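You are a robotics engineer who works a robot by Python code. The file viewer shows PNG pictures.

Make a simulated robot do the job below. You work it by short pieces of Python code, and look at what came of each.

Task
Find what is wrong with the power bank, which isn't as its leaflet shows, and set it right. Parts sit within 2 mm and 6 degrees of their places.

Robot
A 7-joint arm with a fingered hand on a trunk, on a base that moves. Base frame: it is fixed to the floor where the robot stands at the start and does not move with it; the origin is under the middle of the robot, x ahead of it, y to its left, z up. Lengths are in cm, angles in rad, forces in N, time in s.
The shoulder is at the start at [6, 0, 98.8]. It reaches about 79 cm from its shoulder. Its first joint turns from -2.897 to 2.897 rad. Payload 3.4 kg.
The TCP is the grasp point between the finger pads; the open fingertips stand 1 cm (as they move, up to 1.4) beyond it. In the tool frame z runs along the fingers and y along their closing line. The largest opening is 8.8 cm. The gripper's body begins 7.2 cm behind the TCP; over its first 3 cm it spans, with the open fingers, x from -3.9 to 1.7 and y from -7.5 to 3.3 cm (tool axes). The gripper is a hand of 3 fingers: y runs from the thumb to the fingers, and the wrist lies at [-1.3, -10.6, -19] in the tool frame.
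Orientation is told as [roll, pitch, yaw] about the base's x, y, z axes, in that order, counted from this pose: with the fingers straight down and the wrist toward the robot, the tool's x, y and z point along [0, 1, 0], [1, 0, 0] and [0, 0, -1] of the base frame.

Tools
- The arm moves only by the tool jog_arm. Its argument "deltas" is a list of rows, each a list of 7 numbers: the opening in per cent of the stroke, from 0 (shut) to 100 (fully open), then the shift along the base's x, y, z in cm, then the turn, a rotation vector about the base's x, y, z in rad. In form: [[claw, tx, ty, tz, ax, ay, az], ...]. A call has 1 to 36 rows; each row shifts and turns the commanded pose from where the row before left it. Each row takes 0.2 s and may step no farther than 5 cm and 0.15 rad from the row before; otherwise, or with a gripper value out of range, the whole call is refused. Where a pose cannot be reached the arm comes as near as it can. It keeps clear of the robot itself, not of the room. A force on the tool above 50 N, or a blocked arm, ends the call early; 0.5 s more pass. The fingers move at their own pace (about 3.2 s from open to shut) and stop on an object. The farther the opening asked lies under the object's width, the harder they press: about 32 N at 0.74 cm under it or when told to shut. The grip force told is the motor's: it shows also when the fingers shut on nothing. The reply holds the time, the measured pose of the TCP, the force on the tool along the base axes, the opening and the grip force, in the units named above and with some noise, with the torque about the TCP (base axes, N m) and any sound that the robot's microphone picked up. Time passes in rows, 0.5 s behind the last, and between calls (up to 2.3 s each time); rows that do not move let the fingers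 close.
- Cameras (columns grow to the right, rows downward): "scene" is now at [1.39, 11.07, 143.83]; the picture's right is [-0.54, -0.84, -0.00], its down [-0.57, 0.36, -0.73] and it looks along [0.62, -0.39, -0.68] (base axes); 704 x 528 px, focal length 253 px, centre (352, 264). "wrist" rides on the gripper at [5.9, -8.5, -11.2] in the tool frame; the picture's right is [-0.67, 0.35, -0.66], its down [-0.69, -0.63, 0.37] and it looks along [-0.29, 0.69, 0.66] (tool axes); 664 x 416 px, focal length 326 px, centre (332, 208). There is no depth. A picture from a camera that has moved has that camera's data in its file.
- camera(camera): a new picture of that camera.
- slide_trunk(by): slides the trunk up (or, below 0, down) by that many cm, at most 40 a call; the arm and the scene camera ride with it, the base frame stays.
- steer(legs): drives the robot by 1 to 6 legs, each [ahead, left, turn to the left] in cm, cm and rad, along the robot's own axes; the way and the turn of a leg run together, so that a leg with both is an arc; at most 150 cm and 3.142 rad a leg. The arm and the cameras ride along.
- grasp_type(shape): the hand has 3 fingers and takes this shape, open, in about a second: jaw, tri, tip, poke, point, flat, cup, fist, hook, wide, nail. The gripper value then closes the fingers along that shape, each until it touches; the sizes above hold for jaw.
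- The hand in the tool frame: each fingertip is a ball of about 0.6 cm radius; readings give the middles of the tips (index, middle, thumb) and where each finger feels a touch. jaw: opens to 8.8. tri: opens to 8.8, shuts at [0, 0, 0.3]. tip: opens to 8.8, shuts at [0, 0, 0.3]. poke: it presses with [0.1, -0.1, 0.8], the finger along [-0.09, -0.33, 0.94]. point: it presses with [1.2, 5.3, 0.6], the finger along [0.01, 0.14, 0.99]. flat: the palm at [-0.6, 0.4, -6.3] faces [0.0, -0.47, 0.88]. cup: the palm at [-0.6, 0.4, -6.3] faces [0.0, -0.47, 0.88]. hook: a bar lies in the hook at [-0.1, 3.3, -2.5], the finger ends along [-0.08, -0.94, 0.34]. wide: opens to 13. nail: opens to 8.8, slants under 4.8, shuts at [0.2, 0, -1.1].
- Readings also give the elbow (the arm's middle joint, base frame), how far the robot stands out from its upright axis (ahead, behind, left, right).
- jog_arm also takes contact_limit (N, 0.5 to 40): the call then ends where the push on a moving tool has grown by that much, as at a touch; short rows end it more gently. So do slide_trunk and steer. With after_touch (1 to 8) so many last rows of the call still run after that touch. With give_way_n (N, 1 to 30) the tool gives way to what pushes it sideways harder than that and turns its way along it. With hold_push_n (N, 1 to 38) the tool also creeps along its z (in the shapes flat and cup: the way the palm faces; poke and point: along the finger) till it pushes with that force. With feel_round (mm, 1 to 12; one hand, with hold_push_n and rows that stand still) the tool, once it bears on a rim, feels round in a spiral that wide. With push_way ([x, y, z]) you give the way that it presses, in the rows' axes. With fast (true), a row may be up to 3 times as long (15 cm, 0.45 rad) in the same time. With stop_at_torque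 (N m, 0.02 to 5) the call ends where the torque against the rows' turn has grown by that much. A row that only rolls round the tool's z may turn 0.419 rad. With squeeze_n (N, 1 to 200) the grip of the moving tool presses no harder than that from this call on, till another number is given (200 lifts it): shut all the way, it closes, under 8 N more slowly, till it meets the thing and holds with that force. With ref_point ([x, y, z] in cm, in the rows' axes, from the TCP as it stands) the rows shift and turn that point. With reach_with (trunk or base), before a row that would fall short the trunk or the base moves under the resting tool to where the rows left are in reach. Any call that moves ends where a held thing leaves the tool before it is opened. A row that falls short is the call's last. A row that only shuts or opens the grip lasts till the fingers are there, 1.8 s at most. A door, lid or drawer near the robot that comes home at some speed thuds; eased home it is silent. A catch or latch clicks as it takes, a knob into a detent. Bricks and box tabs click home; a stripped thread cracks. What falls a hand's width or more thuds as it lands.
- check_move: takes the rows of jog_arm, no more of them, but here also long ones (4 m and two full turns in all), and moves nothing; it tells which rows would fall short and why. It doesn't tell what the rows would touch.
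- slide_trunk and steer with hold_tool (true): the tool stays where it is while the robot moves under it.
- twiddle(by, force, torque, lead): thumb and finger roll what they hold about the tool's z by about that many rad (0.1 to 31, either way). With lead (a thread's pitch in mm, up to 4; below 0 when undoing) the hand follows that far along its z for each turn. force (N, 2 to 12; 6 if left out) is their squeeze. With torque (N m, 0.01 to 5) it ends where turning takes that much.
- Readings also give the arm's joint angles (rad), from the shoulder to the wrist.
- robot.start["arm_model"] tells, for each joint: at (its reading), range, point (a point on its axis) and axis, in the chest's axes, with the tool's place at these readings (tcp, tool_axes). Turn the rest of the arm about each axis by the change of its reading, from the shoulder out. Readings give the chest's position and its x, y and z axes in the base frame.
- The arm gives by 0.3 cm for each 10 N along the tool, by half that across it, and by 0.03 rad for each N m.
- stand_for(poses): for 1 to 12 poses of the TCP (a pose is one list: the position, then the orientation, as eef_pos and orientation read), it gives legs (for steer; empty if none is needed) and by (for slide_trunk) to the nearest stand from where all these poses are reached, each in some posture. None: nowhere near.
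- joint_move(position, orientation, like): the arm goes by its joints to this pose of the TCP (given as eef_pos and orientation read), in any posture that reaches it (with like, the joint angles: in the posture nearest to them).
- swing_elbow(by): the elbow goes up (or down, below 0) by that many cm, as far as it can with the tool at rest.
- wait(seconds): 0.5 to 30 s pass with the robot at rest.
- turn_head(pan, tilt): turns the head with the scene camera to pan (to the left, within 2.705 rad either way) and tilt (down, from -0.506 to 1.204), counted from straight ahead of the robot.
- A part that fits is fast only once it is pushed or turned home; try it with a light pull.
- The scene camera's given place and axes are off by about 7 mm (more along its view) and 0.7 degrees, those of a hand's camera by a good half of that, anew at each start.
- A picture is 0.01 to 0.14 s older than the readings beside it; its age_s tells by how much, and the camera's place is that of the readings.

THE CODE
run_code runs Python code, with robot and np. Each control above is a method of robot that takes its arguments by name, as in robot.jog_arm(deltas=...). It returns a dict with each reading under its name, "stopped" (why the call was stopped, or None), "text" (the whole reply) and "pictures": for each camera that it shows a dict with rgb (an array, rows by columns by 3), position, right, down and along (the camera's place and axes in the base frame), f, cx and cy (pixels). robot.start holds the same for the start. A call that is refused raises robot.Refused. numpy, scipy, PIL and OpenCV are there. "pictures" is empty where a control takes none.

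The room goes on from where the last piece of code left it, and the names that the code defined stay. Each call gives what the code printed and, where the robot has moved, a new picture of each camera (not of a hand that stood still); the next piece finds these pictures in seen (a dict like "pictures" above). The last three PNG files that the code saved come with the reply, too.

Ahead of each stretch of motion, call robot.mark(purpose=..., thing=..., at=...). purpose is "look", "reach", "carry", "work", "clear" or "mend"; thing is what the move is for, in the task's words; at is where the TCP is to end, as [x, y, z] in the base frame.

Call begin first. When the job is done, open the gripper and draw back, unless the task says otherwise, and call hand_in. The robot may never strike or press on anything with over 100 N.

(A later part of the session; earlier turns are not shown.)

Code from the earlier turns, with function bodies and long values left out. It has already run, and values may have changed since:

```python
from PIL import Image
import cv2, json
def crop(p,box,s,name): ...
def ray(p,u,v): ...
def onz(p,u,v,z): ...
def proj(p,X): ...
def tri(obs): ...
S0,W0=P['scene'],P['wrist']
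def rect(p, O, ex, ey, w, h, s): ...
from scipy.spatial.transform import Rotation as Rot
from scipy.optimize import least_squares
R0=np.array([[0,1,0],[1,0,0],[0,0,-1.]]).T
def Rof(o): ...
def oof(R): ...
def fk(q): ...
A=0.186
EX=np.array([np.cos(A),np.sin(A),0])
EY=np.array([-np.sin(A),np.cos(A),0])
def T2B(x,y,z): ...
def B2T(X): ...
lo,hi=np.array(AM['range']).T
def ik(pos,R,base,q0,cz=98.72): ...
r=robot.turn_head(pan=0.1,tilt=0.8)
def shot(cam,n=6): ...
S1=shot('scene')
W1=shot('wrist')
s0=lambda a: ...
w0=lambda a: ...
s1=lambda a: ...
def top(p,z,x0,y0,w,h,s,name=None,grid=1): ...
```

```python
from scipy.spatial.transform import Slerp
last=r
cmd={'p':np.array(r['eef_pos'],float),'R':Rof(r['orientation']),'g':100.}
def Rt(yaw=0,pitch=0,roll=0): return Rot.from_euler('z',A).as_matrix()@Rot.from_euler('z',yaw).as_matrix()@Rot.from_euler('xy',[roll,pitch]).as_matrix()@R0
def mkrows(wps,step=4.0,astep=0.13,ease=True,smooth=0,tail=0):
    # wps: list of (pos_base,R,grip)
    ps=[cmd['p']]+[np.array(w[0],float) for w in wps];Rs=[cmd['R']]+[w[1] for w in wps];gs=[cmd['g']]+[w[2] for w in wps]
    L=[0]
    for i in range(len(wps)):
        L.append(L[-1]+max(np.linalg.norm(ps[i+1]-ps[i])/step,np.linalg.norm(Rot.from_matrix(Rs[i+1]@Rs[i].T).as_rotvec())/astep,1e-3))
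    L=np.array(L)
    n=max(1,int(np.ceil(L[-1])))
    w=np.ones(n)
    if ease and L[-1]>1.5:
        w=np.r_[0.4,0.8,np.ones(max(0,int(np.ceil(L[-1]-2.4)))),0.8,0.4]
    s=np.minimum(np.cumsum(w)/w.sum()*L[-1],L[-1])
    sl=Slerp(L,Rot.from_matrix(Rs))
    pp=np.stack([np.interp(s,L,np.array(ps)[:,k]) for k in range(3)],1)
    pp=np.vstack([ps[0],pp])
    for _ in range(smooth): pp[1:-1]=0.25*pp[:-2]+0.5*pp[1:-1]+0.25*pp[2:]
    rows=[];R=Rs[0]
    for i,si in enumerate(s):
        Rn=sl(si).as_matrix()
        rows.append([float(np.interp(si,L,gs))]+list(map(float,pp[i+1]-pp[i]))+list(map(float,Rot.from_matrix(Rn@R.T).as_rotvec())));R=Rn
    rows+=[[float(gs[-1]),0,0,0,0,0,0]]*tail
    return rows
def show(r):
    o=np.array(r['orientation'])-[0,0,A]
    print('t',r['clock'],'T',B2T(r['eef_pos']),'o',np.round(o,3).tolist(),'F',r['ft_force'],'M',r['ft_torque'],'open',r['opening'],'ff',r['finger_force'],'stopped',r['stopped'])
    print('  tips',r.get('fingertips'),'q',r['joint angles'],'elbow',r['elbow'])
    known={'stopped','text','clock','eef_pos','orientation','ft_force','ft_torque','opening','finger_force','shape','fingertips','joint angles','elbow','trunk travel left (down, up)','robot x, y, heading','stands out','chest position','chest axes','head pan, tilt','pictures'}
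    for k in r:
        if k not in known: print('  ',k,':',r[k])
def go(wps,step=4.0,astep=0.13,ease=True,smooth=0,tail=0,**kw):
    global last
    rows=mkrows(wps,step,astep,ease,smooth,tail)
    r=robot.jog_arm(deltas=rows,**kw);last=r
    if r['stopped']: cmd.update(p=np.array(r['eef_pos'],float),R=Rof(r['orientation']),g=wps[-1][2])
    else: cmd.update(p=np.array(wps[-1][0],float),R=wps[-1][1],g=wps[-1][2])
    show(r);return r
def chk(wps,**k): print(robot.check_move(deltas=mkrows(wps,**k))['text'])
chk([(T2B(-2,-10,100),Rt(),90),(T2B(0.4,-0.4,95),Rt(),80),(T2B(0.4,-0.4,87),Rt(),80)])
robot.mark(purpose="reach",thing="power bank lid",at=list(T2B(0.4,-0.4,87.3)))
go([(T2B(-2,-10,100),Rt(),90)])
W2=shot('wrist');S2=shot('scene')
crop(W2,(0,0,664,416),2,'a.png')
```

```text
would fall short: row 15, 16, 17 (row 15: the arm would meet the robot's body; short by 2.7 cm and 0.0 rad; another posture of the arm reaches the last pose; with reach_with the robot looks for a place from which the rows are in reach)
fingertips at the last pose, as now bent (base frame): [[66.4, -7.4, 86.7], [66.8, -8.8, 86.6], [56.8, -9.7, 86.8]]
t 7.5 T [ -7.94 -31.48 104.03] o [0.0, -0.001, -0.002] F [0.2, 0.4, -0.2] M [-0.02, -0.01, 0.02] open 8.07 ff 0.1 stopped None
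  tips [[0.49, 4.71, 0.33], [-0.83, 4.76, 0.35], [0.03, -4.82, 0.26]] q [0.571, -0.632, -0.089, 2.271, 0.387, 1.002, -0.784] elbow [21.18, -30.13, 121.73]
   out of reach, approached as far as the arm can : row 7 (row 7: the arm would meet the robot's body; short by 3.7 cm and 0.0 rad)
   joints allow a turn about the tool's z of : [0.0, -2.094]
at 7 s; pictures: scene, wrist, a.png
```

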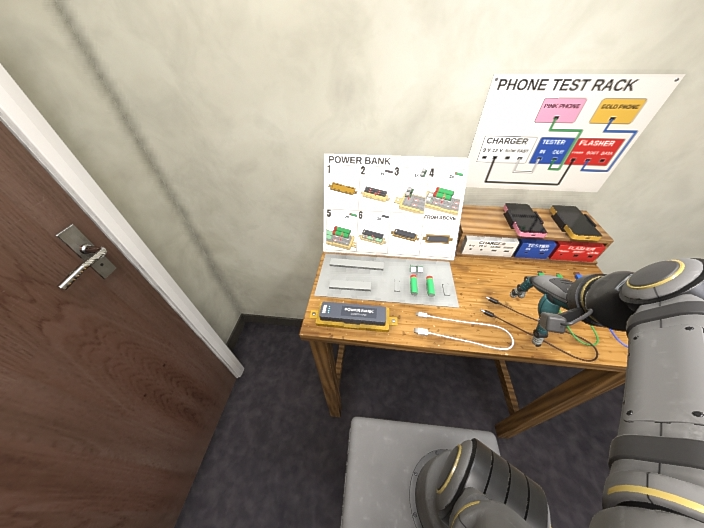

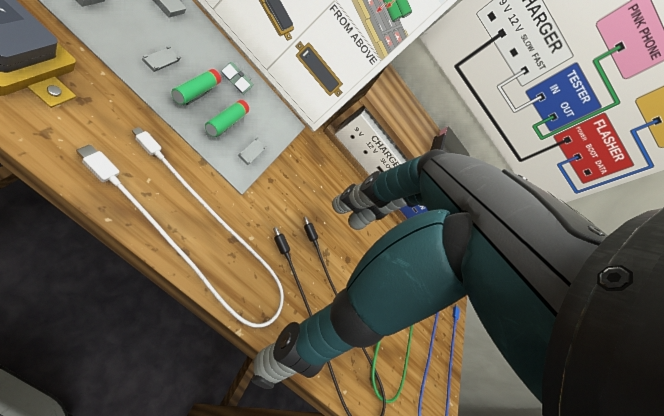

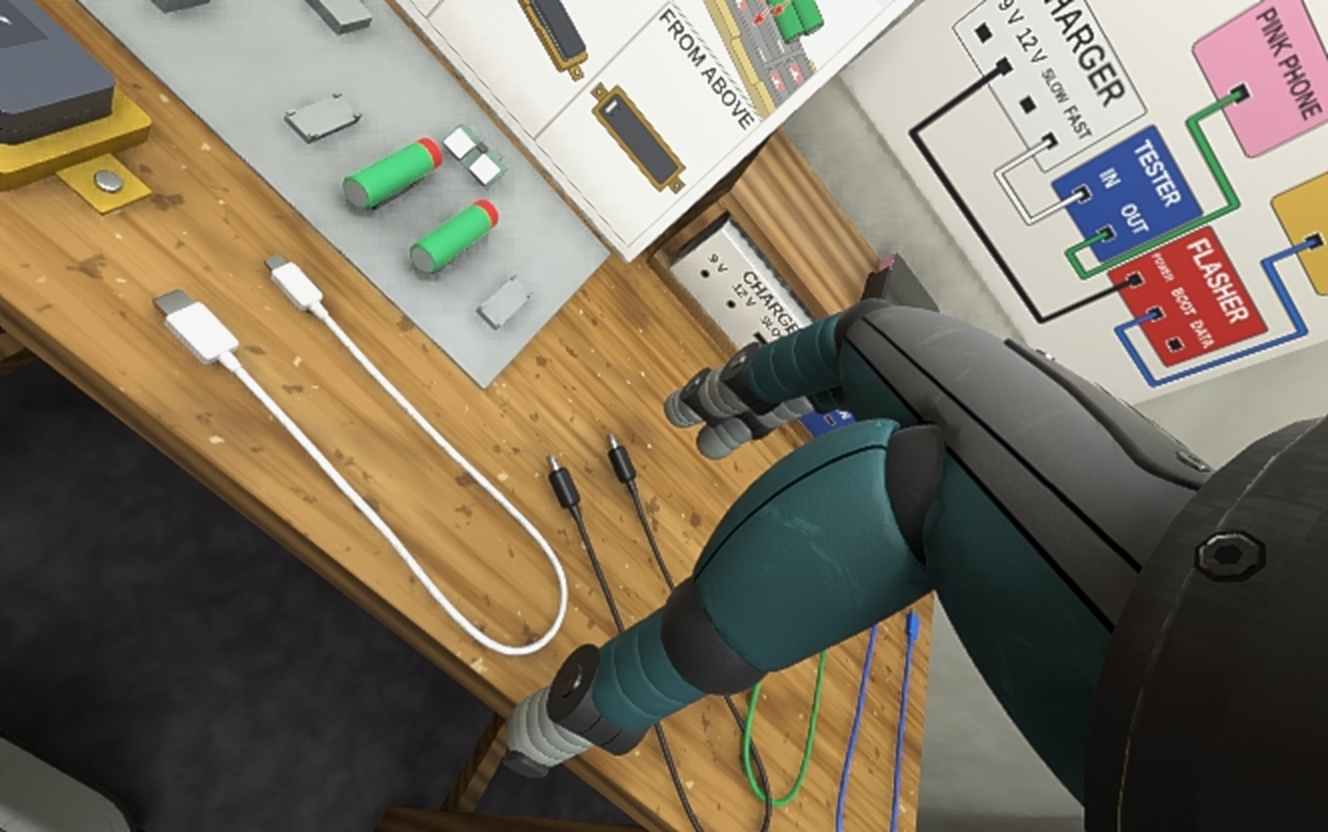

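```python
cmd.update(p=np.array(last['eef_pos'],float),R=Rof(last['orientation']),g=92)
def basepose(r=None):
    r=r or last
    c=r['chest position'];ax=r['chest axes'][0]
    return (c[0],c[1],np.arctan2(ax[1],ax[0])),c[2]
BASE,CZ=basepose();print(BASE,CZ,B2T([BASE[0],BASE[1],0]))
def scan(pos,R,cz=None,n=60,base=None):
    rng=np.random.default_rng(0);out=[]
    for i in range(n):
        qs=rng.uniform(lo,hi)*0.7
        q,e=ik(pos,R,base or BASE,qs,cz or CZ)
        if e<0.05:
            el=fk(q)[2][3];out.append((q,el,min((q-lo).min(),(hi-q).min())))
    out.sort(key=lambda t:t[0][0]);return out
for n,t,yw in [('pb',(0.4,-0.4,87.3),0),('c-',(12.5,-17,87),-1.57),('c+',(12.5,-17,87),1.57)]:
    print(n)
    for q,el,m in scan(T2B(*t),Rt(yw),n=30): 
        if m>0.2: print('  ',q,el,round(m,2))
chk([(T2B(6,-25,102),Rt(),90),(T2B(6,-10,100),Rt(),90),(T2B(0.4,-0.4,95),Rt(),80),(T2B(0.4,-0.4,87),Rt(),80)])
chk([(T2B(-2,-10,100),Rt(),90),(T2B(0.4,-0.4,95),Rt(),80),(T2B(0.4,-0.4,87),Rt(),80)])
```

```text
(26.92, -35.71, np.float64(0.18270659737430214)) 98.66 [-38.67 -20.41   0.  ]
pb
   [-2.15  0.7  -1.64  2.29  0.78  0.43  0.04] [-0.01 15.69 20.19] 0.28
   [-1.29  0.02 -0.59  2.29  2.22 -0.49 -1.68] [ 8.91  2.77 25.99] 0.28
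   [-0.83  0.02 -0.13  2.29 -0.94  0.5   1.47] [ 9.08  2.57 25.99] 0.28
   [-0.77  0.02 -0.07  2.29 -0.94  0.5   1.47] [ 9.1   2.55 25.99] 0.28
   [-0.7   0.02  0.    2.29 -0.95  0.5   1.47] [ 9.12  2.52 25.99] 0.28
   [-0.43  0.02  0.27  2.29 -0.95  0.5   1.48] [ 9.21  2.42 25.99] 0.28
   [-0.4   0.02  0.31  2.29 -0.95  0.5   1.48] [ 9.22  2.4  25.99] 0.28
   [-0.23  0.02  0.47  2.29 -0.96  0.51  1.48] [ 9.28  2.33 25.99] 0.28
   [-0.19  0.02  0.52  2.29 -0.96  0.51  1.48] [ 9.3   2.31 25.99] 0.28
   [-0.12  0.02  0.59  2.29 -0.97  0.51  1.49] [ 9.33  2.27 25.99] 0.28
   [-0.08  0.02  0.63  2.29 -0.97  0.51  1.49] [ 9.35  2.25 25.99] 0.28
   [ 0.1   0.03  0.81  2.29 -0.98  0.51  1.49] [ 9.45  2.12 25.99] 0.28
   [ 0.12  0.03  0.83  2.29  2.16 -0.51 -1.65] [ 9.47  2.11 25.99] 0.28
   [ 0.27  0.04  0.98  2.29 -0.99  0.52  1.5 ] [ 9.6   1.96 25.98] 0.28
   [ 0.29  0.04  1.    2.29 -0.99  0.52  1.5 ] [ 9.61  1.93 25.98] 0.28
   [ 0.33  0.04  1.04  2.29 -0.99  0.52  1.51] [ 9.66  1.88 25.98] 0.28
   [ 0.35  0.04  1.06  2.29 -1.    0.52  1.51] [ 9.69  1.85 25.98] 0.28
   [ 0.72  0.87  1.68  2.29  1.49 -1.23 -1.41] [ 23.18 -10.5   16.99] 0.28
   [ 0.74  0.72  1.65  2.29  1.58 -1.09 -1.4 ] [20.95 -8.97 19.74] 0.28
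   [ 0.99 -0.21  1.64  2.29 -0.53  0.37  1.15] [ 5.84  6.62 25.44] 0.28
   [ 1.01 -0.8   1.48  2.29  0.96  0.51 -0.09] [-0.89 17.44 18.37] 0.28
   [ 1.01 -0.85  1.47  2.29  1.03  0.54 -0.13] [-1.22 18.19 17.49] 0.28
c-
   [-1.15  1.4  -1.63  1.5   0.8   1.41  1.23] [19.73 21.98  4.53] 0.59
   [-1.14  1.18 -1.42  1.5   0.53  1.29  1.38] [19.35 20.63  9.4 ] 0.71
   [-0.95  0.81 -0.94  1.5  -0.02  1.21  1.74] [20.03 14.85 16.6 ] 0.8
   [-0.7   0.65 -0.53  1.5  -0.33  1.24  1.94] [21.1  10.33 18.93] 0.77
   [-0.49  0.6  -0.23  1.5  -0.51  1.29  2.05] [21.92  7.45 19.61] 0.72
   [-0.44  0.6  -0.17  1.5  -0.54  1.3   2.07] [22.09  6.88 19.68] 0.71
   [-0.4   0.59 -0.12  1.5   2.57 -1.31 -1.05] [22.25  6.39 19.72] 0.29
   [-0.24  0.59  0.1   1.5  -0.68  1.35  2.15] [22.89  4.41 19.73] 0.65
   [-0.14  0.6   0.24  1.5  -0.75  1.39  2.19] [23.31  3.17 19.6 ] 0.62
   [-0.04  0.62  0.37  1.5  -0.82  1.42  2.22] [23.73  1.97 19.38] 0.59
   [ 0.    0.63  0.43  1.5   2.29 -1.44 -0.9 ] [23.95  1.38 19.23] 0.57
   [ 0.05  0.64  0.5   1.5  -0.88  1.46  2.26] [24.19  0.75 19.04] 0.55
   [ 0.09  0.66  0.56  1.5  -0.92  1.48  2.27] [24.42  0.13 18.83] 0.53
   [ 0.25  0.74  0.8   1.5   2.08 -1.57 -0.81] [25.45 -2.41 17.61] 0.44
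   [ 0.37  0.85  1.02  1.5   1.93 -1.68 -0.76] [26.53 -4.81 15.81] 0.33
   [ 2.   -1.23  1.68  1.5  -2.55 -1.32 -1.79] [19.38 21.    8.45] 0.24
c+
   [-2.23 -1.06 -1.88  1.45 -0.37  1.17 -1.37] [ 22.96 -16.3   11.84] 0.41
   [-0.36  0.75 -0.74  1.45 -2.04 -1.49  0.96] [25.28  4.71 17.33] 0.52
   [-0.2   0.68 -0.49  1.45 -2.19 -1.4   1.01] [24.7   2.06 18.44] 0.61
   [-0.16  0.67 -0.44  1.45  0.92  1.38 -2.12] [24.6   1.56 18.59] 0.63
   [-0.09  0.65 -0.33  1.45 -2.29 -1.35  1.05] [24.39  0.45 18.86] 0.58
   [ 0.24  0.63  0.13  1.45  0.6   1.24 -1.96] [23.69 -3.9  19.13] 0.77
   [ 0.3   0.63  0.22  1.45  0.55  1.22 -1.93] [23.58 -4.74 19.04] 0.79
   [ 0.31  0.63  0.23  1.45 -2.6  -1.22  1.22] [23.56 -4.85 19.03] 0.26
   [ 0.35  0.64  0.28  1.45 -2.63 -1.21  1.23] [23.5  -5.33 18.95] 0.23
   [ 0.35  0.64  0.28  1.45 -2.63 -1.21  1.23] [23.49 -5.4  18.94] 0.23
   [ 0.5   0.68  0.49  1.45  0.37  1.17 -1.83] [23.26 -7.47 18.45] 0.84
   [ 0.5   0.68  0.5   1.45  0.37  1.17 -1.82] [23.25 -7.58 18.41] 0.84
   [ 0.58  0.71  0.61  1.45  0.29  1.16 -1.78] [23.14 -8.73 18.  ] 0.85
   [ 0.58  0.71  0.62  1.45  0.28  1.15 -1.77] [23.13 -8.8  17.97] 0.85
   [ 0.77  0.84  0.93  1.45  0.01  1.13 -1.6 ] [ 22.91 -12.41  15.94] 0.88
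   [ 0.79  0.87  0.98  1.45 -0.04  1.13 -1.57] [ 22.89 -13.02  15.46] 0.87
   [ 0.84  0.93  1.09  1.45 -0.16  1.14 -1.5 ] [ 22.88 -14.3   14.3 ] 0.87
   [ 0.85  0.94  1.1   1.45 -0.17  1.14 -1.5 ] [ 22.88 -14.37  14.22] 0.87
   [ 0.95  1.25  1.47  1.45 -0.64  1.25 -1.22] [ 23.3  -18.24   7.87] 0.76
   [ 0.95  1.29  1.51  1.45 -0.69  1.27 -1.19] [ 23.39 -18.48   7.07] 0.74
   [ 0.95  1.31  1.54  1.45 -0.72  1.28 -1.17] [ 23.45 -18.62   6.53] 0.72
   [ 0.95  1.33  1.56  1.45 -0.75  1.3  -1.16] [ 23.51 -18.71   6.09] 0.71
   [ 0.95  1.35  1.57  1.45  2.37 -1.31  1.99] [ 23.55 -18.78   5.72] 0.49
every row is in reach
fingertips at the last pose, as now bent (base frame): [[65.9, -7.6, 86.7], [66.2, -8.9, 86.7], [56.6, -9.8, 86.8]]
would fall short: row 1, 2, 3, 4, 5, 6, 7, 8, 9, 10, 11, 12, 13 (row 1: the arm would meet the robot's body; short by 1.1 cm and 0.0 rad; another posture of the arm reaches the last pose; with reach_with the robot looks for a place from which the rows are in reach)
fingertips at the last pose, as now bent (base frame): [[65.9, -7.6, 86.7], [66.2, -8.9, 86.7], [56.6, -9.8, 86.8]]
at 7 s; pictures: scene, wrist
```

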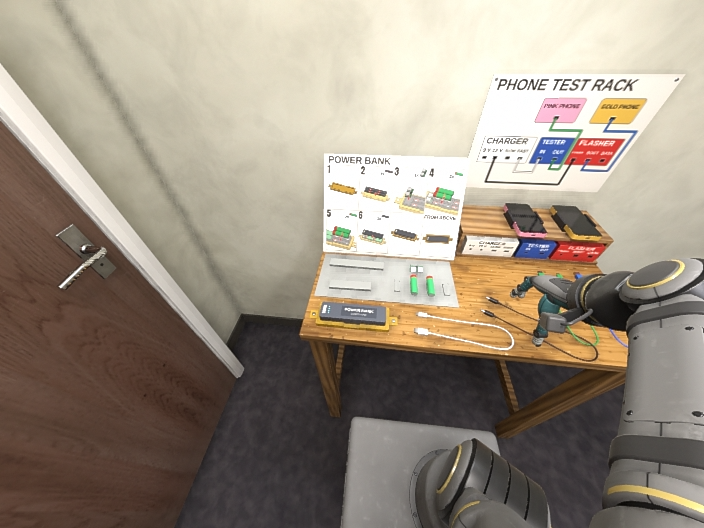

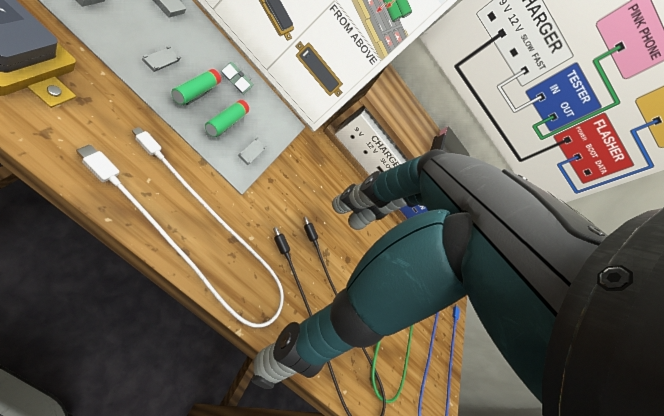

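```python
def go(wps,step=4.0,astep=0.13,ease=True,smooth=0,tail=0,check=True,**kw):
    global last
    rows=mkrows(wps,step,astep,ease,smooth,tail)
    if check:
        t=robot.check_move(deltas=rows)['text']
        if 'every row is in reach' not in t: raise RuntimeError(t)
    r=robot.jog_arm(deltas=rows,**kw);last=r
    if r['stopped'] or 'out of reach' in r['text']: cmd.update(p=np.array(r['eef_pos'],float),R=Rof(r['orientation']),g=wps[-1][2])
    else: cmd.update(p=np.array(wps[-1][0],float),R=wps[-1][1],g=wps[-1][2])
    show(r);return r
chk([(T2B(6,-25,102),Rt(),90),(T2B(6,-7,100),Rt(),85),(T2B(0.4,-0.4,95),Rt(),80),(T2B(0.4,-0.4,87),Rt(),80)],smooth=1)
robot.mark(purpose="reach",thing="power bank lid",at=list(T2B(0.4,-0.4,87.3)))
go([(T2B(6,-25,102),Rt(),90),(T2B(6,-7,100),Rt(),85)],smooth=1)
W3=shot('wrist');S3=shot('scene');r3=last
crop(W3,(0,0,664,416),2,'a.png')
chk([(T2B(0.4,-0.4,95),Rt(),80),(T2B(0.4,-0.4,87),Rt(),80)])
```

```text
every row is in reach
fingertips at the last pose, as now bent (base frame): [[65.9, -7.6, 86.7], [66.2, -8.9, 86.7], [56.6, -9.8, 86.8]]
t 10.3 T [  5.54  -6.87 100.34] o [-0.001, -0.001, -0.004] F [-0.1, -0.5, 0.1] M [0.01, 0.03, 0.02] open 7.34 ff 0.1 stopped None
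  tips [[0.46, 4.43, 0.25], [-0.83, 4.41, 0.29], [0.02, -4.5, 0.12]] q [0.604, -0.26, 0.902, 2.014, -0.005, 0.674, 0.349] elbow [29.47, -30.2, 124.66]
   joints allow a turn about the tool's z of : [2.094, -2.793]
every row is in reach
fingertips at the last pose, as now bent (base frame): [[65.6, -7.6, 86.7], [65.9, -9.0, 86.7], [56.9, -9.8, 86.8]]
at 10 s; pictures: scene, wrist, a.png
```

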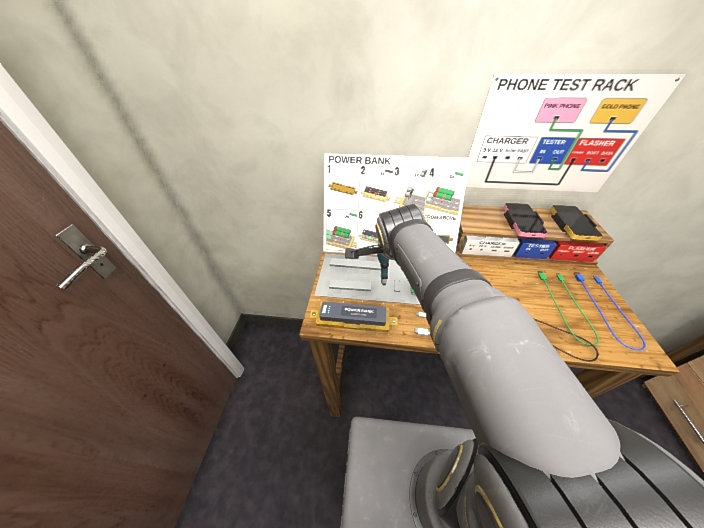

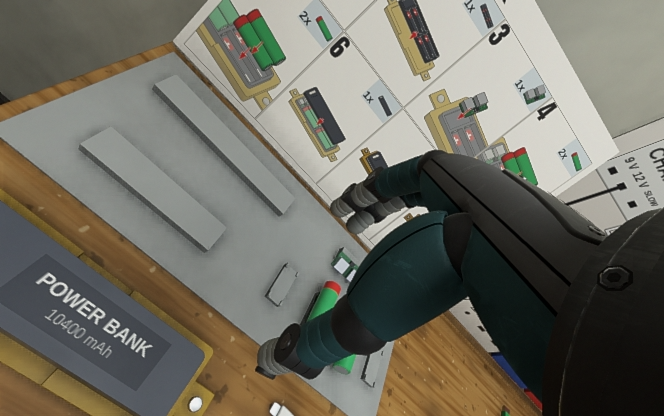

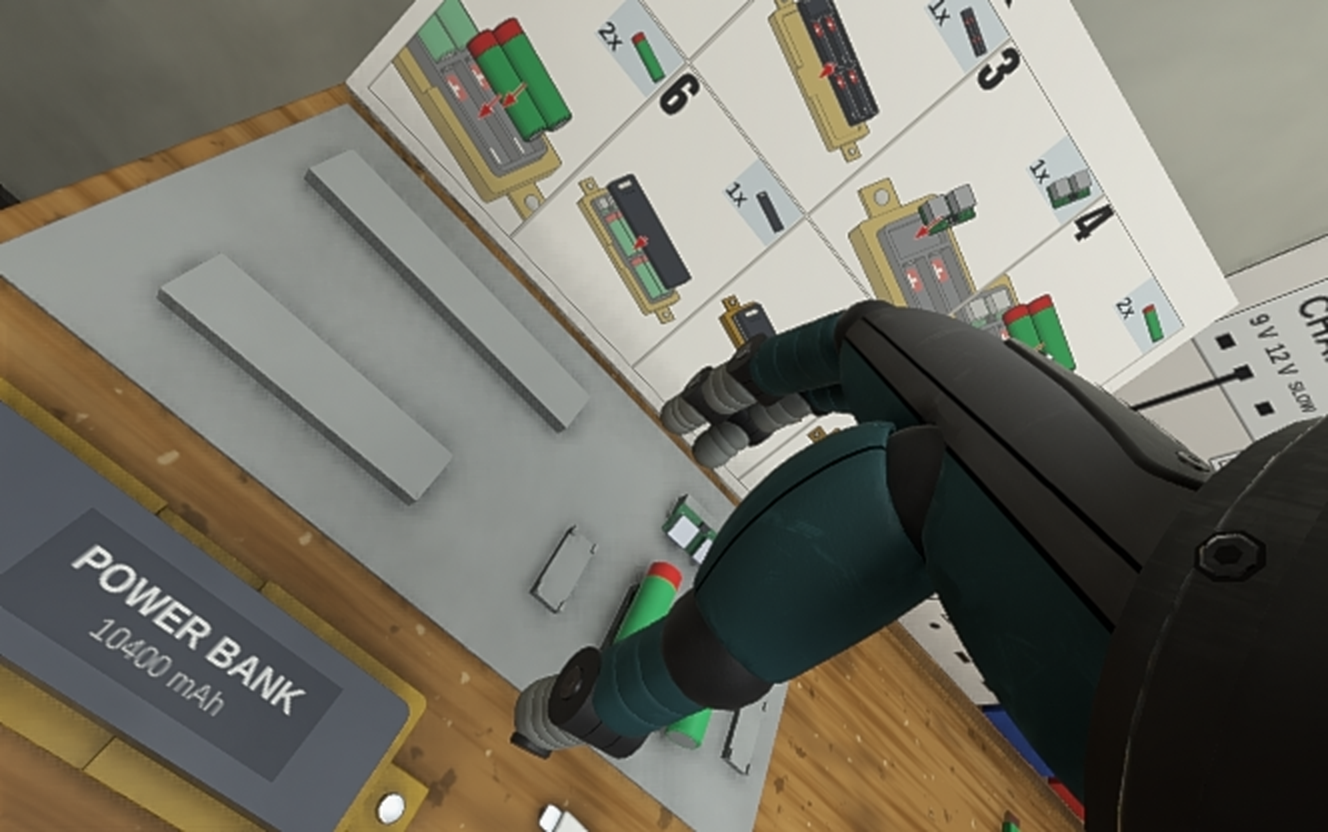

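```python
def pose(n=8):
    rs=[robot.camera(camera='wrist') for _ in range(n)]
    if 'eef_pos' not in rs[0]: return np.array(last['eef_pos'],float),np.array(last['orientation'],float)
    return np.mean([r['eef_pos'] for r in rs],0),np.mean([r['orientation'] for r in rs],0)
def sync():
    p,o=pose();cmd.update(p=p,R=Rof(o));print('sync',B2T(p),np.round(o-[0,0,A],4).tolist())
print(robot.camera(camera='wrist')['text'])
sync()
TL=T2B(40.76,12.2,111.2);BL=T2B(25.4,12.1,84.7);dn=(BL-TL)/np.linalg.norm(BL-TL)
Image.fromarray(rect(W3,TL+EY*1-dn,-EY,dn,46,33,28)).save('b.png')
go([(T2B(0.4,-0.4,93.5),Rt(),75)],step=3.5)
W4=shot('wrist');S4=shot('scene');r4=last
crop(W4,(0,0,664,416),2,'a.png')
```

```text
taken
sync [  5.54  -6.87 100.34] [-0.001, -0.001, -0.004]
t 11.7 T [ 0.56 -0.63 93.09] o [-0.001, -0.001, -0.004] F [0.5, 0.9, 0.2] M [-0.01, 0.0, 0.02] open 6.53 ff 0.0 stopped None
  tips [[0.49, 3.87, 0.33], [-0.89, 3.92, 0.29], [0.12, -4.0, 0.26]] q [0.672, -0.354, 1.227, 2.206, -0.061, 0.517, 0.672] elbow [27.3, -28.26, 123.48]
   joints allow a turn about the tool's z of : [0.175, -3.84]
at 12 s; pictures: scene, wrist, b.png, a.png
```

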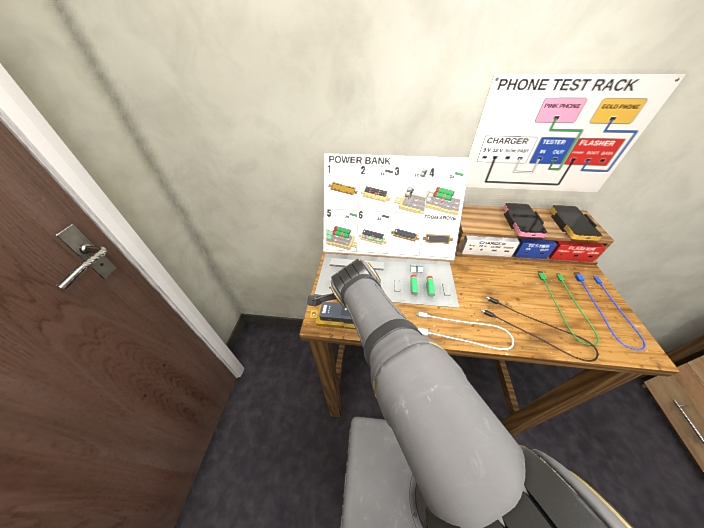

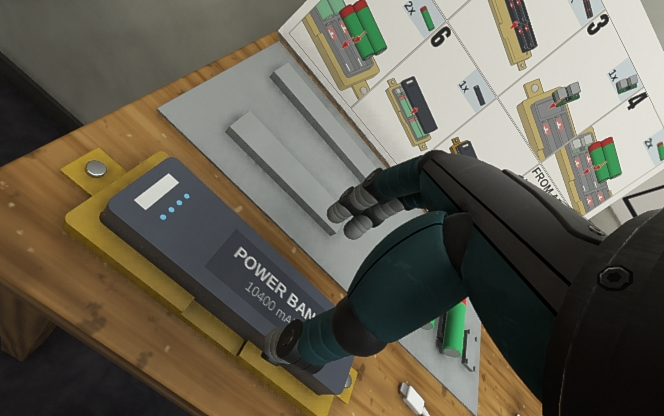

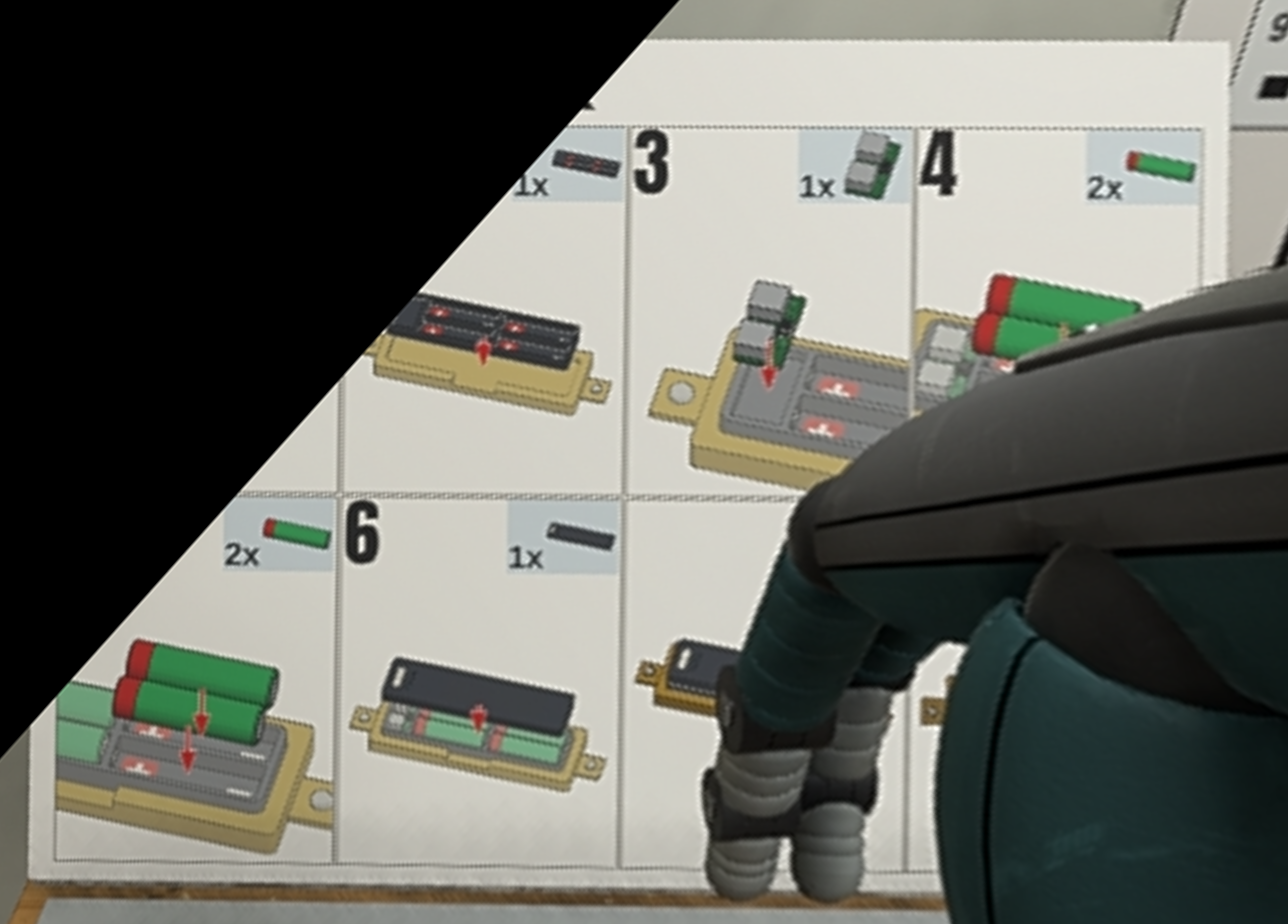

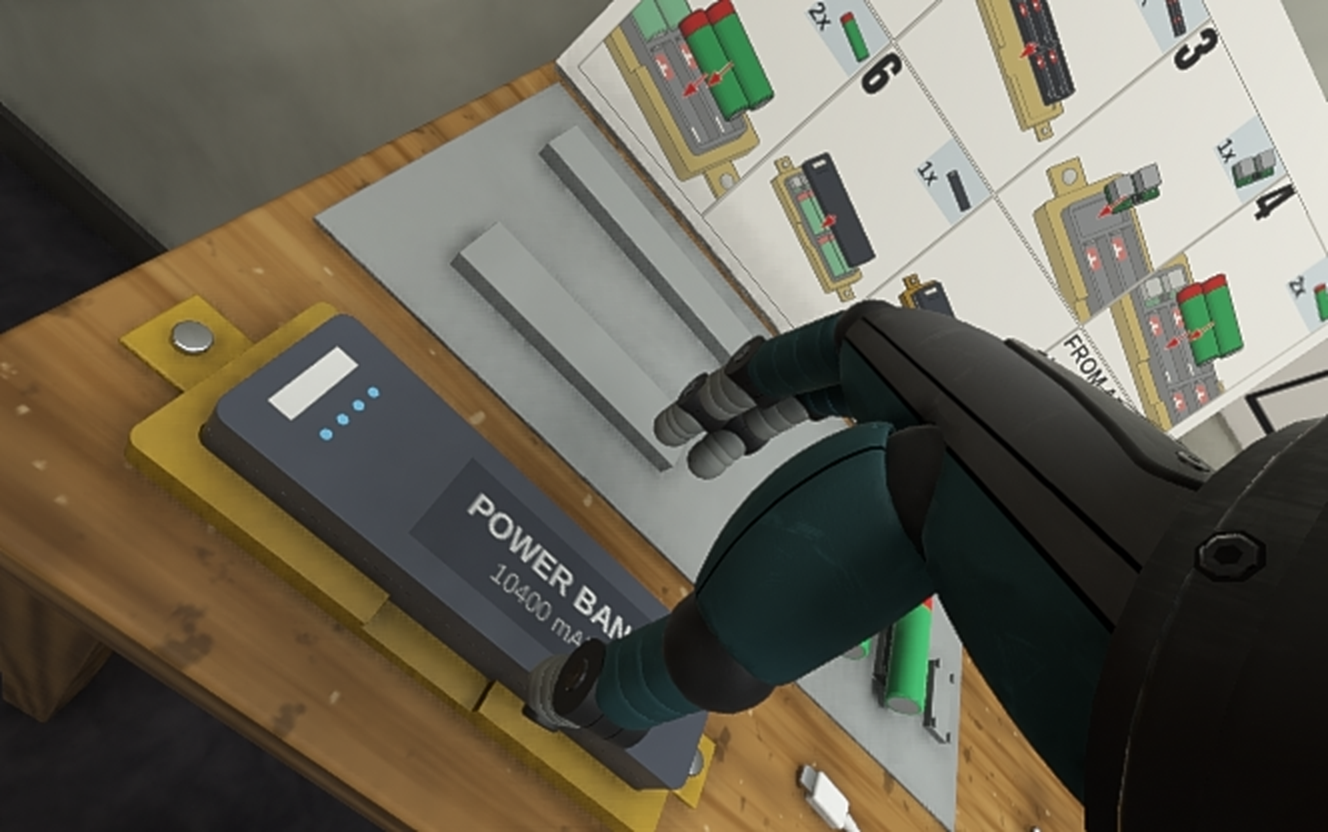

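```python
def Rc(p): 
    M=np.stack([p['right'],p['down'],p['along']],1);u,_,vt=np.linalg.svd(M);return u@vt
for p,rr in ((W0,robot.start),(W1,r),(W4,r4)):
    Rr=Rof(rr['orientation']);print(np.round(Rr.T@(p['position']-np.array(rr['eef_pos'])),3).tolist(),np.round((Rr.T@Rc(p)).T,4).tolist())
Rr=Rof(r['orientation']);CT=0.5*(Rr.T@(W1['position']-np.array(r['eef_pos']))+Rof(robot.start['orientation']).T@(W0['position']-np.array(robot.start['eef_pos'])));CR=Rr.T@Rc(W1)
def tcp(p):
    R=Rc(p)@CR.T;return np.array(p['position'])-R@CT,R
for p in (W2,W3,W4): t,R=tcp(p);print(B2T(t),np.round(oof(R)-[0,0,A],4).tolist())
sift=cv2.SIFT_create(contrastThreshold=0.015)
handmask=np.full((416,664),255,np.uint8)
cv2.fillPoly(handmask,[np.array([[240,416],[240,345],[330,280],[345,245],[318,215],[335,180],[425,140],[520,165],[600,210],[664,195],[664,416]])],0)
def feats(p,O_,ex,ey,w,h,s,wrist=True):
    im=cv2.cvtColor(rect(p,O_,ex,ey,w,h,s),cv2.COLOR_RGB2GRAY)
    q=dict(p);q['rgb']=handmask if wrist else np.full((528,704),255,np.uint8)
    m=cv2.erode((rect(q,O_,ex,ey,w,h,s)>250).astype(np.uint8)*255,np.ones((15,15),np.uint8))
    k,d=sift.detectAndCompute(im,m)
    if not k: return np.zeros((0,3)),None
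    X=np.array([O_+ex*(a.pt[0]-0.25)/s+ey*(a.pt[1]-0.25)/s for a in k]);return X,d
planes=[(T2B(25,13,84.9),-EY,-EX,70,32,16),(TL+EY-dn,-EY,dn,46,33,14)]
def match(pa,pb,wa=True,wb=True):
    out=[]
    for pl in planes:
        Xa,da=feats(pa,*pl,wa);Xb,db=feats(pb,*pl,wb)
        if da is None or db is None or len(db)<2: continue
        for m,n in cv2.BFMatcher().knnMatch(da,db,k=2):
            if m.distance<0.7*n.distance and np.linalg.norm(Xa[m.queryIdx]-Xb[m.trainIdx])<1.3:
                out.append(np.r_[proj(pa,Xa[m.queryIdx]),proj(pb,Xb[m.trainIdx]),pl is planes[1]])
    return np.unique(np.round(np.array(out).reshape(-1,5),2),axis=0)
Ws=[W0,W1,W2,W3,W4];M={}
for i in range(5):
    for j in range(i+1,5):
        M[i,j]=match(Ws[i],Ws[j]);print(i,j,len(M[i,j]),int(M[i,j][:,4].sum()))
crop(W4,(50,130,250,330),6,'a.png');crop(W4,(170,270,380,416),6,'b.png');crop(W2,(0,0,130,110),9,'c.png')
```

```text
[5.773, -8.475, -11.113] [[-0.6681, 0.3503, -0.6565], [-0.6876, -0.6277, 0.3649], [-0.2843, 0.6952, 0.6603]]
[5.886, -8.496, -11.069] [[-0.6698, 0.3486, -0.6556], [-0.685, -0.6309, 0.3643], [-0.2867, 0.6931, 0.6614]]
[5.973, -8.527, -11.115] [[-0.668, 0.349, -0.6572], [-0.6867, -0.6293, 0.3638], [-0.2867, 0.6944, 0.6601]]
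[ -7.78 -31.22 104.13] [0.0007, -0.0042, -0.0014]
[  5.68  -6.76 100.38] [-0.001, -0.0023, -0.0017]
[ 0.54 -0.5  93.13] [-0.0028, -0.0021, -0.0023]
0 1 17 3
0 2 95 58
0 3 2 0
0 4 11 8
1 2 192 6
1 3 0 0
1 4 0 0
2 3 11 0
2 4 20 20
3 4 283 243
at 12 s; pictures: a.png, b.png, c.png
```

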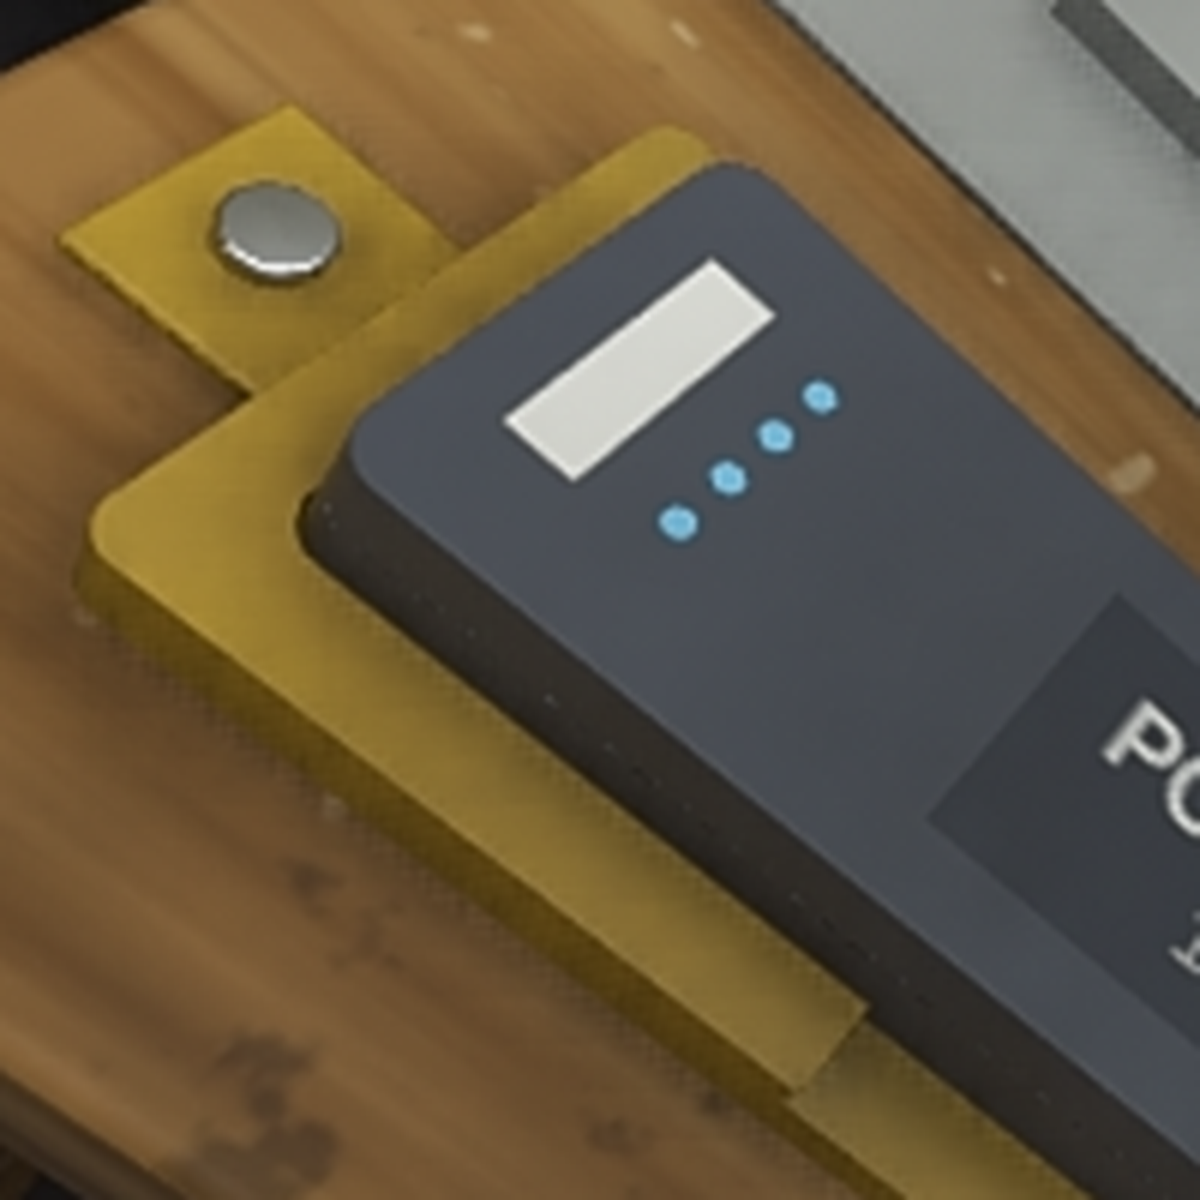

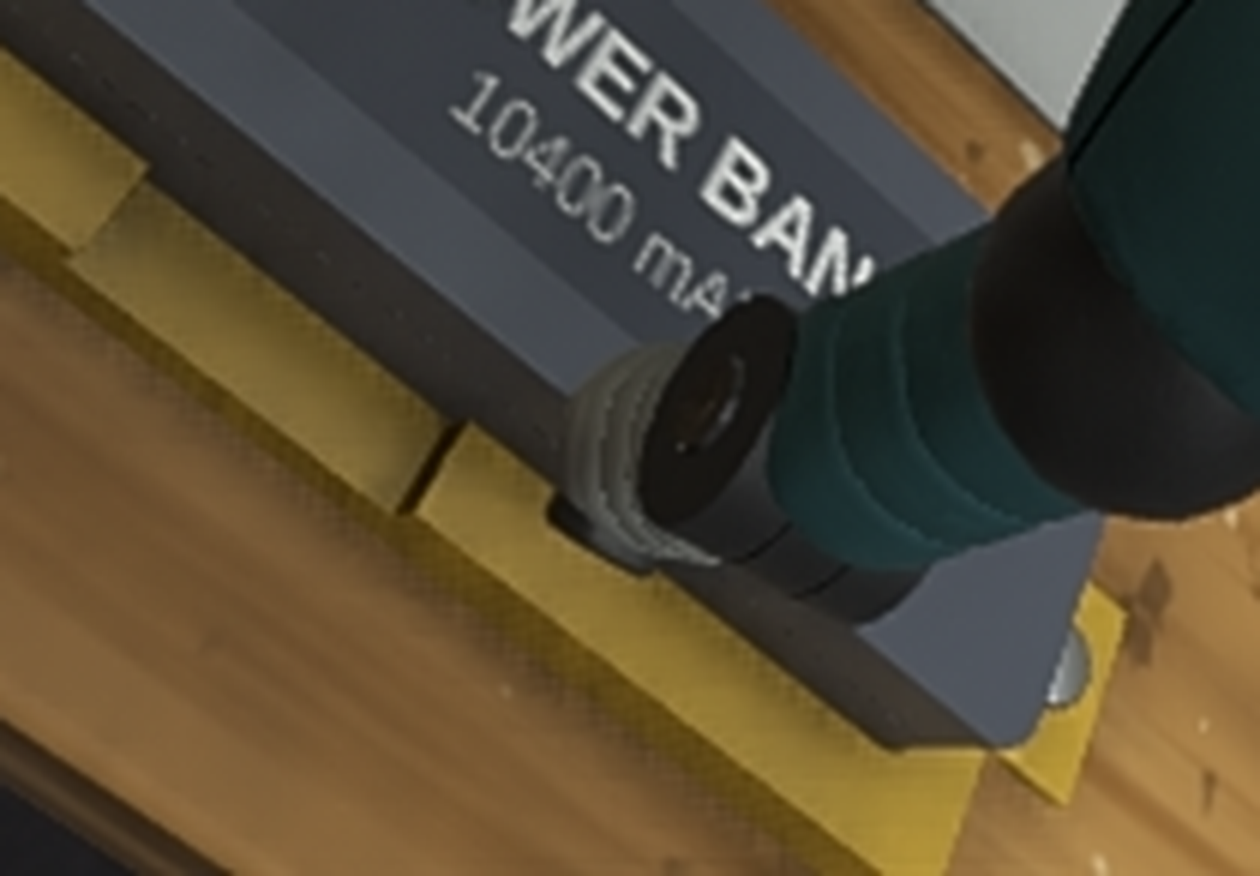

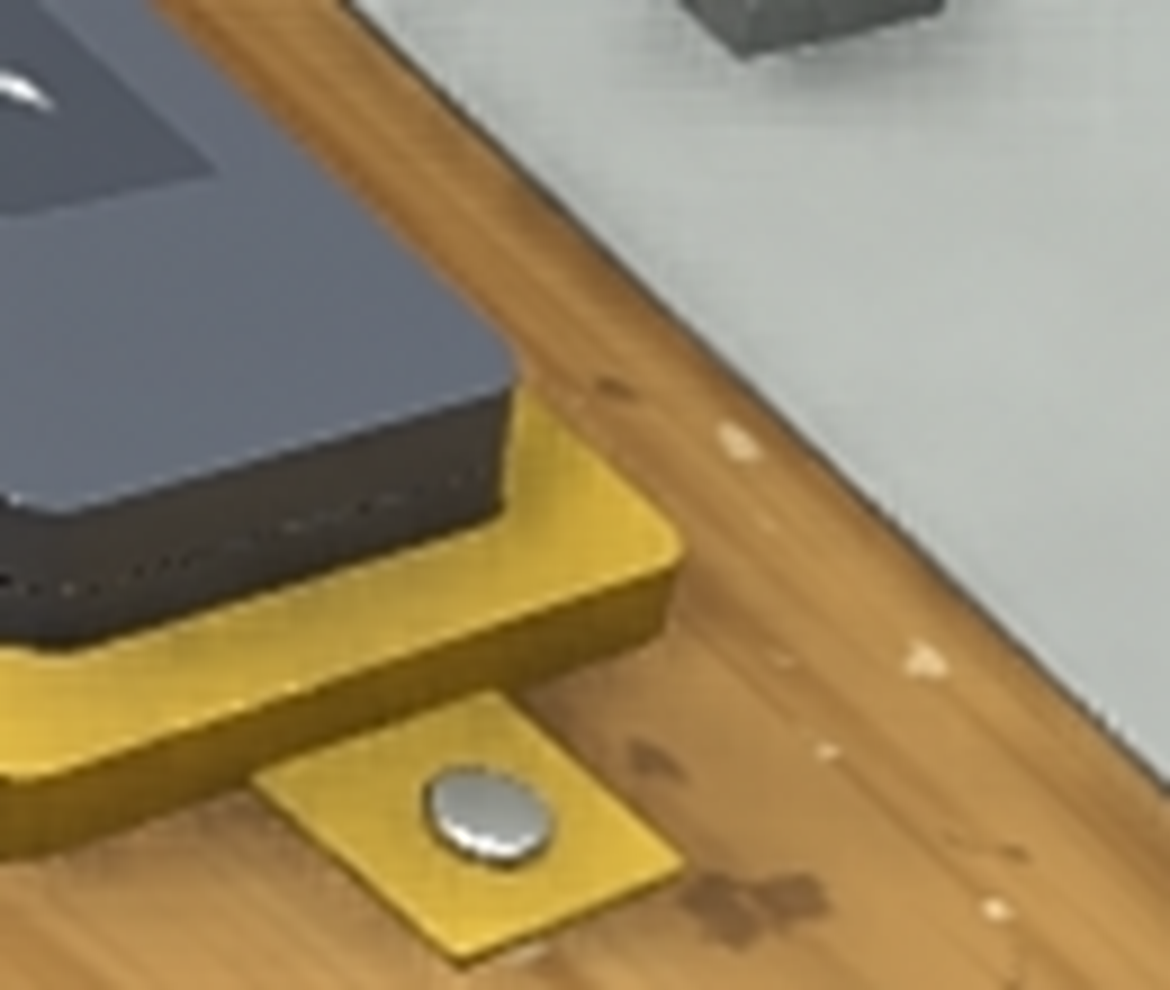

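```python
def corr(p,x,d=None):
    R=Rc(p);q=dict(p);pos=np.array(p['position'])+R@x[:3];R=R@Rot.from_rotvec(x[3:6]).as_matrix()
    if d is not None: pos=pos+d[:3];R=Rot.from_rotvec(d[3:]).as_matrix()@R
    q.update(position=pos,right=R[:,0],down=R[:,1],along=R[:,2]);return q
def rays(p,uv):
    d=np.array(p['along'])+np.outer((uv[:,0]-p['cx'])/p['f'],p['right'])+np.outer((uv[:,1]-p['cy'])/p['f'],p['down'])
    return d/np.linalg.norm(d,axis=1,keepdims=True)
def tri2(pa,pb,m):
    a=rays(pa,m[:,:2]);b=rays(pb,m[:,2:4]);w=np.array(pb['position'])-np.array(pa['position'])
    ab=(a*b).sum(1);s=(a@w-ab*(b@w))/(1-ab**2);t=(ab*(a@w)-b@w)/(1-ab**2)
    Xa=pa['position']+a*s[:,None];Xb=pb['position']+b*t[:,None]
    n=np.cross(a,b);n/=np.linalg.norm(n,axis=1,keepdims=True)
    return 0.5*(Xa+Xb),(n@w)/np.sqrt(s**2+t**2)*326
man={'screwR':{0:(280.5,87.5),2:(487/9,808/9),3:(195.5,403.5)},'matFR':{0:(359,135.2),1:(136,71.5),2:(243,194)},'matBL':{3:(173.5,51.5),4:(280,41.5)},
'r1FL':{3:(80,144),4:(228,126.5)},'r1BL':{3:(110.5,126.5),4:(249,110.5)},'r2FL':{3:(154,84.5),4:(272.5,71.5)},'r2BL':{3:(176,74.5),4:(289,62)},
'labBL':{3:(46.5,253.5),4:(50+1119/6,130+592/6)},'labBR':{2:(218/9,171/9),3:(171.5,344.5)},'earBR':{2:(686/9,860/9),3:(214,394.5),4:(170+1127/6,270+612/6)},'earFR':{2:(461/9,958/9),4:(170+1067/6,270+800/6)}}
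def fit(Ws,M,man):
    n=len(Ws)
    def f(x):
        C=[corr(Ws[i],x[:6],x[7+6*i:13+6*i]) for i in range(n)]
        res=[x[:3]/0.25,x[3:6]/0.006]+[x[7+6*i:13+6*i]/np.array([.04]*3+[.0012]*3) for i in range(n)]
        rob=lambda e:np.sign(e)*np.sqrt(2*np.log1p(e*e/2))
        for (i,j),m in M.items():
            if len(m)<5: continue
            X,e=tri2(C[i],C[j],m);w=min(1,np.sqrt(50/len(m)))
            res.append(rob(e/0.3)*w)
            t=m[:,4]==0;res.append(rob((X[t,2]-x[6])/0.08)*w*0.7)
        for k,o in man.items():
            X,_=tri([(C[i],*uv) for i,uv in o.items()])
            for i,uv in o.items(): res.append(rob((proj(C[i],X)-uv)/0.4))
        return np.concatenate(res)
    x0=np.zeros(7+6*n);x0[6]=85
    s=least_squares(f,x0,x_scale=np.r_[[.1]*3,[.003]*3,.1,np.tile([.03]*3+[.001]*3,n)])
    cov=np.linalg.inv(s.jac.T@s.jac)
    print(np.round(s.x[:7],4).tolist(),np.round(np.sqrt(np.diag(cov))[:7],4).tolist());print(np.round(s.x[7:].reshape(-1,6)*[1,1,1,100,100,100],3))
    return s.x,[corr(Ws[i],s.x[:6],s.x[7+6*i:13+6*i]) for i in range(n)]
XC,C=fit(Ws,M,man)
for k,o in man.items():
    X,e=tri([(C[i],*uv) for i,uv in o.items()]);print(k,B2T(X),np.array(e))
for (i,j),m in M.items():
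    if len(m)>5:
        X,e=tri2(C[i],C[j],m);t=m[:,4]==0;print(i,j,np.median(np.abs(e)).round(2),np.median(X[t,2]).round(2) if t.any() else None)
def tips_draw(p,pc,rr,box,s,name):
    t,R=tcp(p);im=np.array(Image.fromarray(p['rgb']).crop(box).resize(((box[2]-box[0])*s,(box[3]-box[1])*s),Image.LANCZOS))
    for f_ in rr['fingertips']:
        X=t+R@np.array(f_)
        for q,c in ((p,(255,0,0)),(pc,(0,255,0))):
            e=(X-q['position']);e/=np.linalg.norm(e);a=np.cross(e,[0,0,1]);a/=np.linalg.norm(a);b=np.cross(e,a)
            th=np.linspace(0,6.283,40);uv=proj(q,X+0.6*(np.outer(np.cos(th),a)+np.outer(np.sin(th),b)))
            cv2.polylines(im,[np.round((uv-box[:2])*s).astype(np.int32)],True,c,1)
    Image.fromarray(im).save(name)
tips_draw(W4,C[4],r4,(240,170,420,390),5,'a.png');tips_draw(W1,C[1],r,(240,170,420,400),5,'b.png')
```

```text
[-0.062, -0.0668, -0.0454, 0.0025, 0.0002, -0.0046, 84.303] [0.2342, 0.223, 0.2373, 0.0015, 0.0013, 0.0013, 0.257]
[[ 0.01  0.   -0.    0.02  0.01  0.  ]
 [ 0.04  0.03  0.01  0.07 -0.11  0.02]
 [-0.06 -0.06  0.   -0.16  0.07 -0.07]
 [-0.03 -0.03 -0.01 -0.03  0.08 -0.02]
 [ 0.04  0.06  0.    0.1  -0.06  0.08]]
screwR [  1.12 -10.53  84.78] [0.05 0.05 0.03]
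matFR [  6.91 -28.1   84.64] [0.14 0.17 0.05]
matBL [24.58 11.33 84.71] [0.04 0.04]
r1FL [10.34  7.91 85.07] [0.01 0.01]
r1BL [12.9   7.83 85.43] [0.01 0.01]
r2FL [19.29  9.24 85.18] [0.02 0.02]
r2BL [21.64  8.97 85.72] [0.03 0.03]
labBL [ 2.78  2.92 87.35] [0.01 0.01]
labBR [ 2.64 -6.06 87.41] [0. 0.]
earBR [  2.24 -11.52  84.61] [0.03 0.02 0.01]
earFR [ -0.07 -11.51  84.57] [0.01 0.01]
0 1 0.05 84.32
0 2 0.12 84.31
0 4 0.13 84.3
1 2 0.05 84.3
2 3 0.09 84.33
2 4 0.07 None
3 4 0.08 85.22
at 12 s; pictures: a.png, b.png
```

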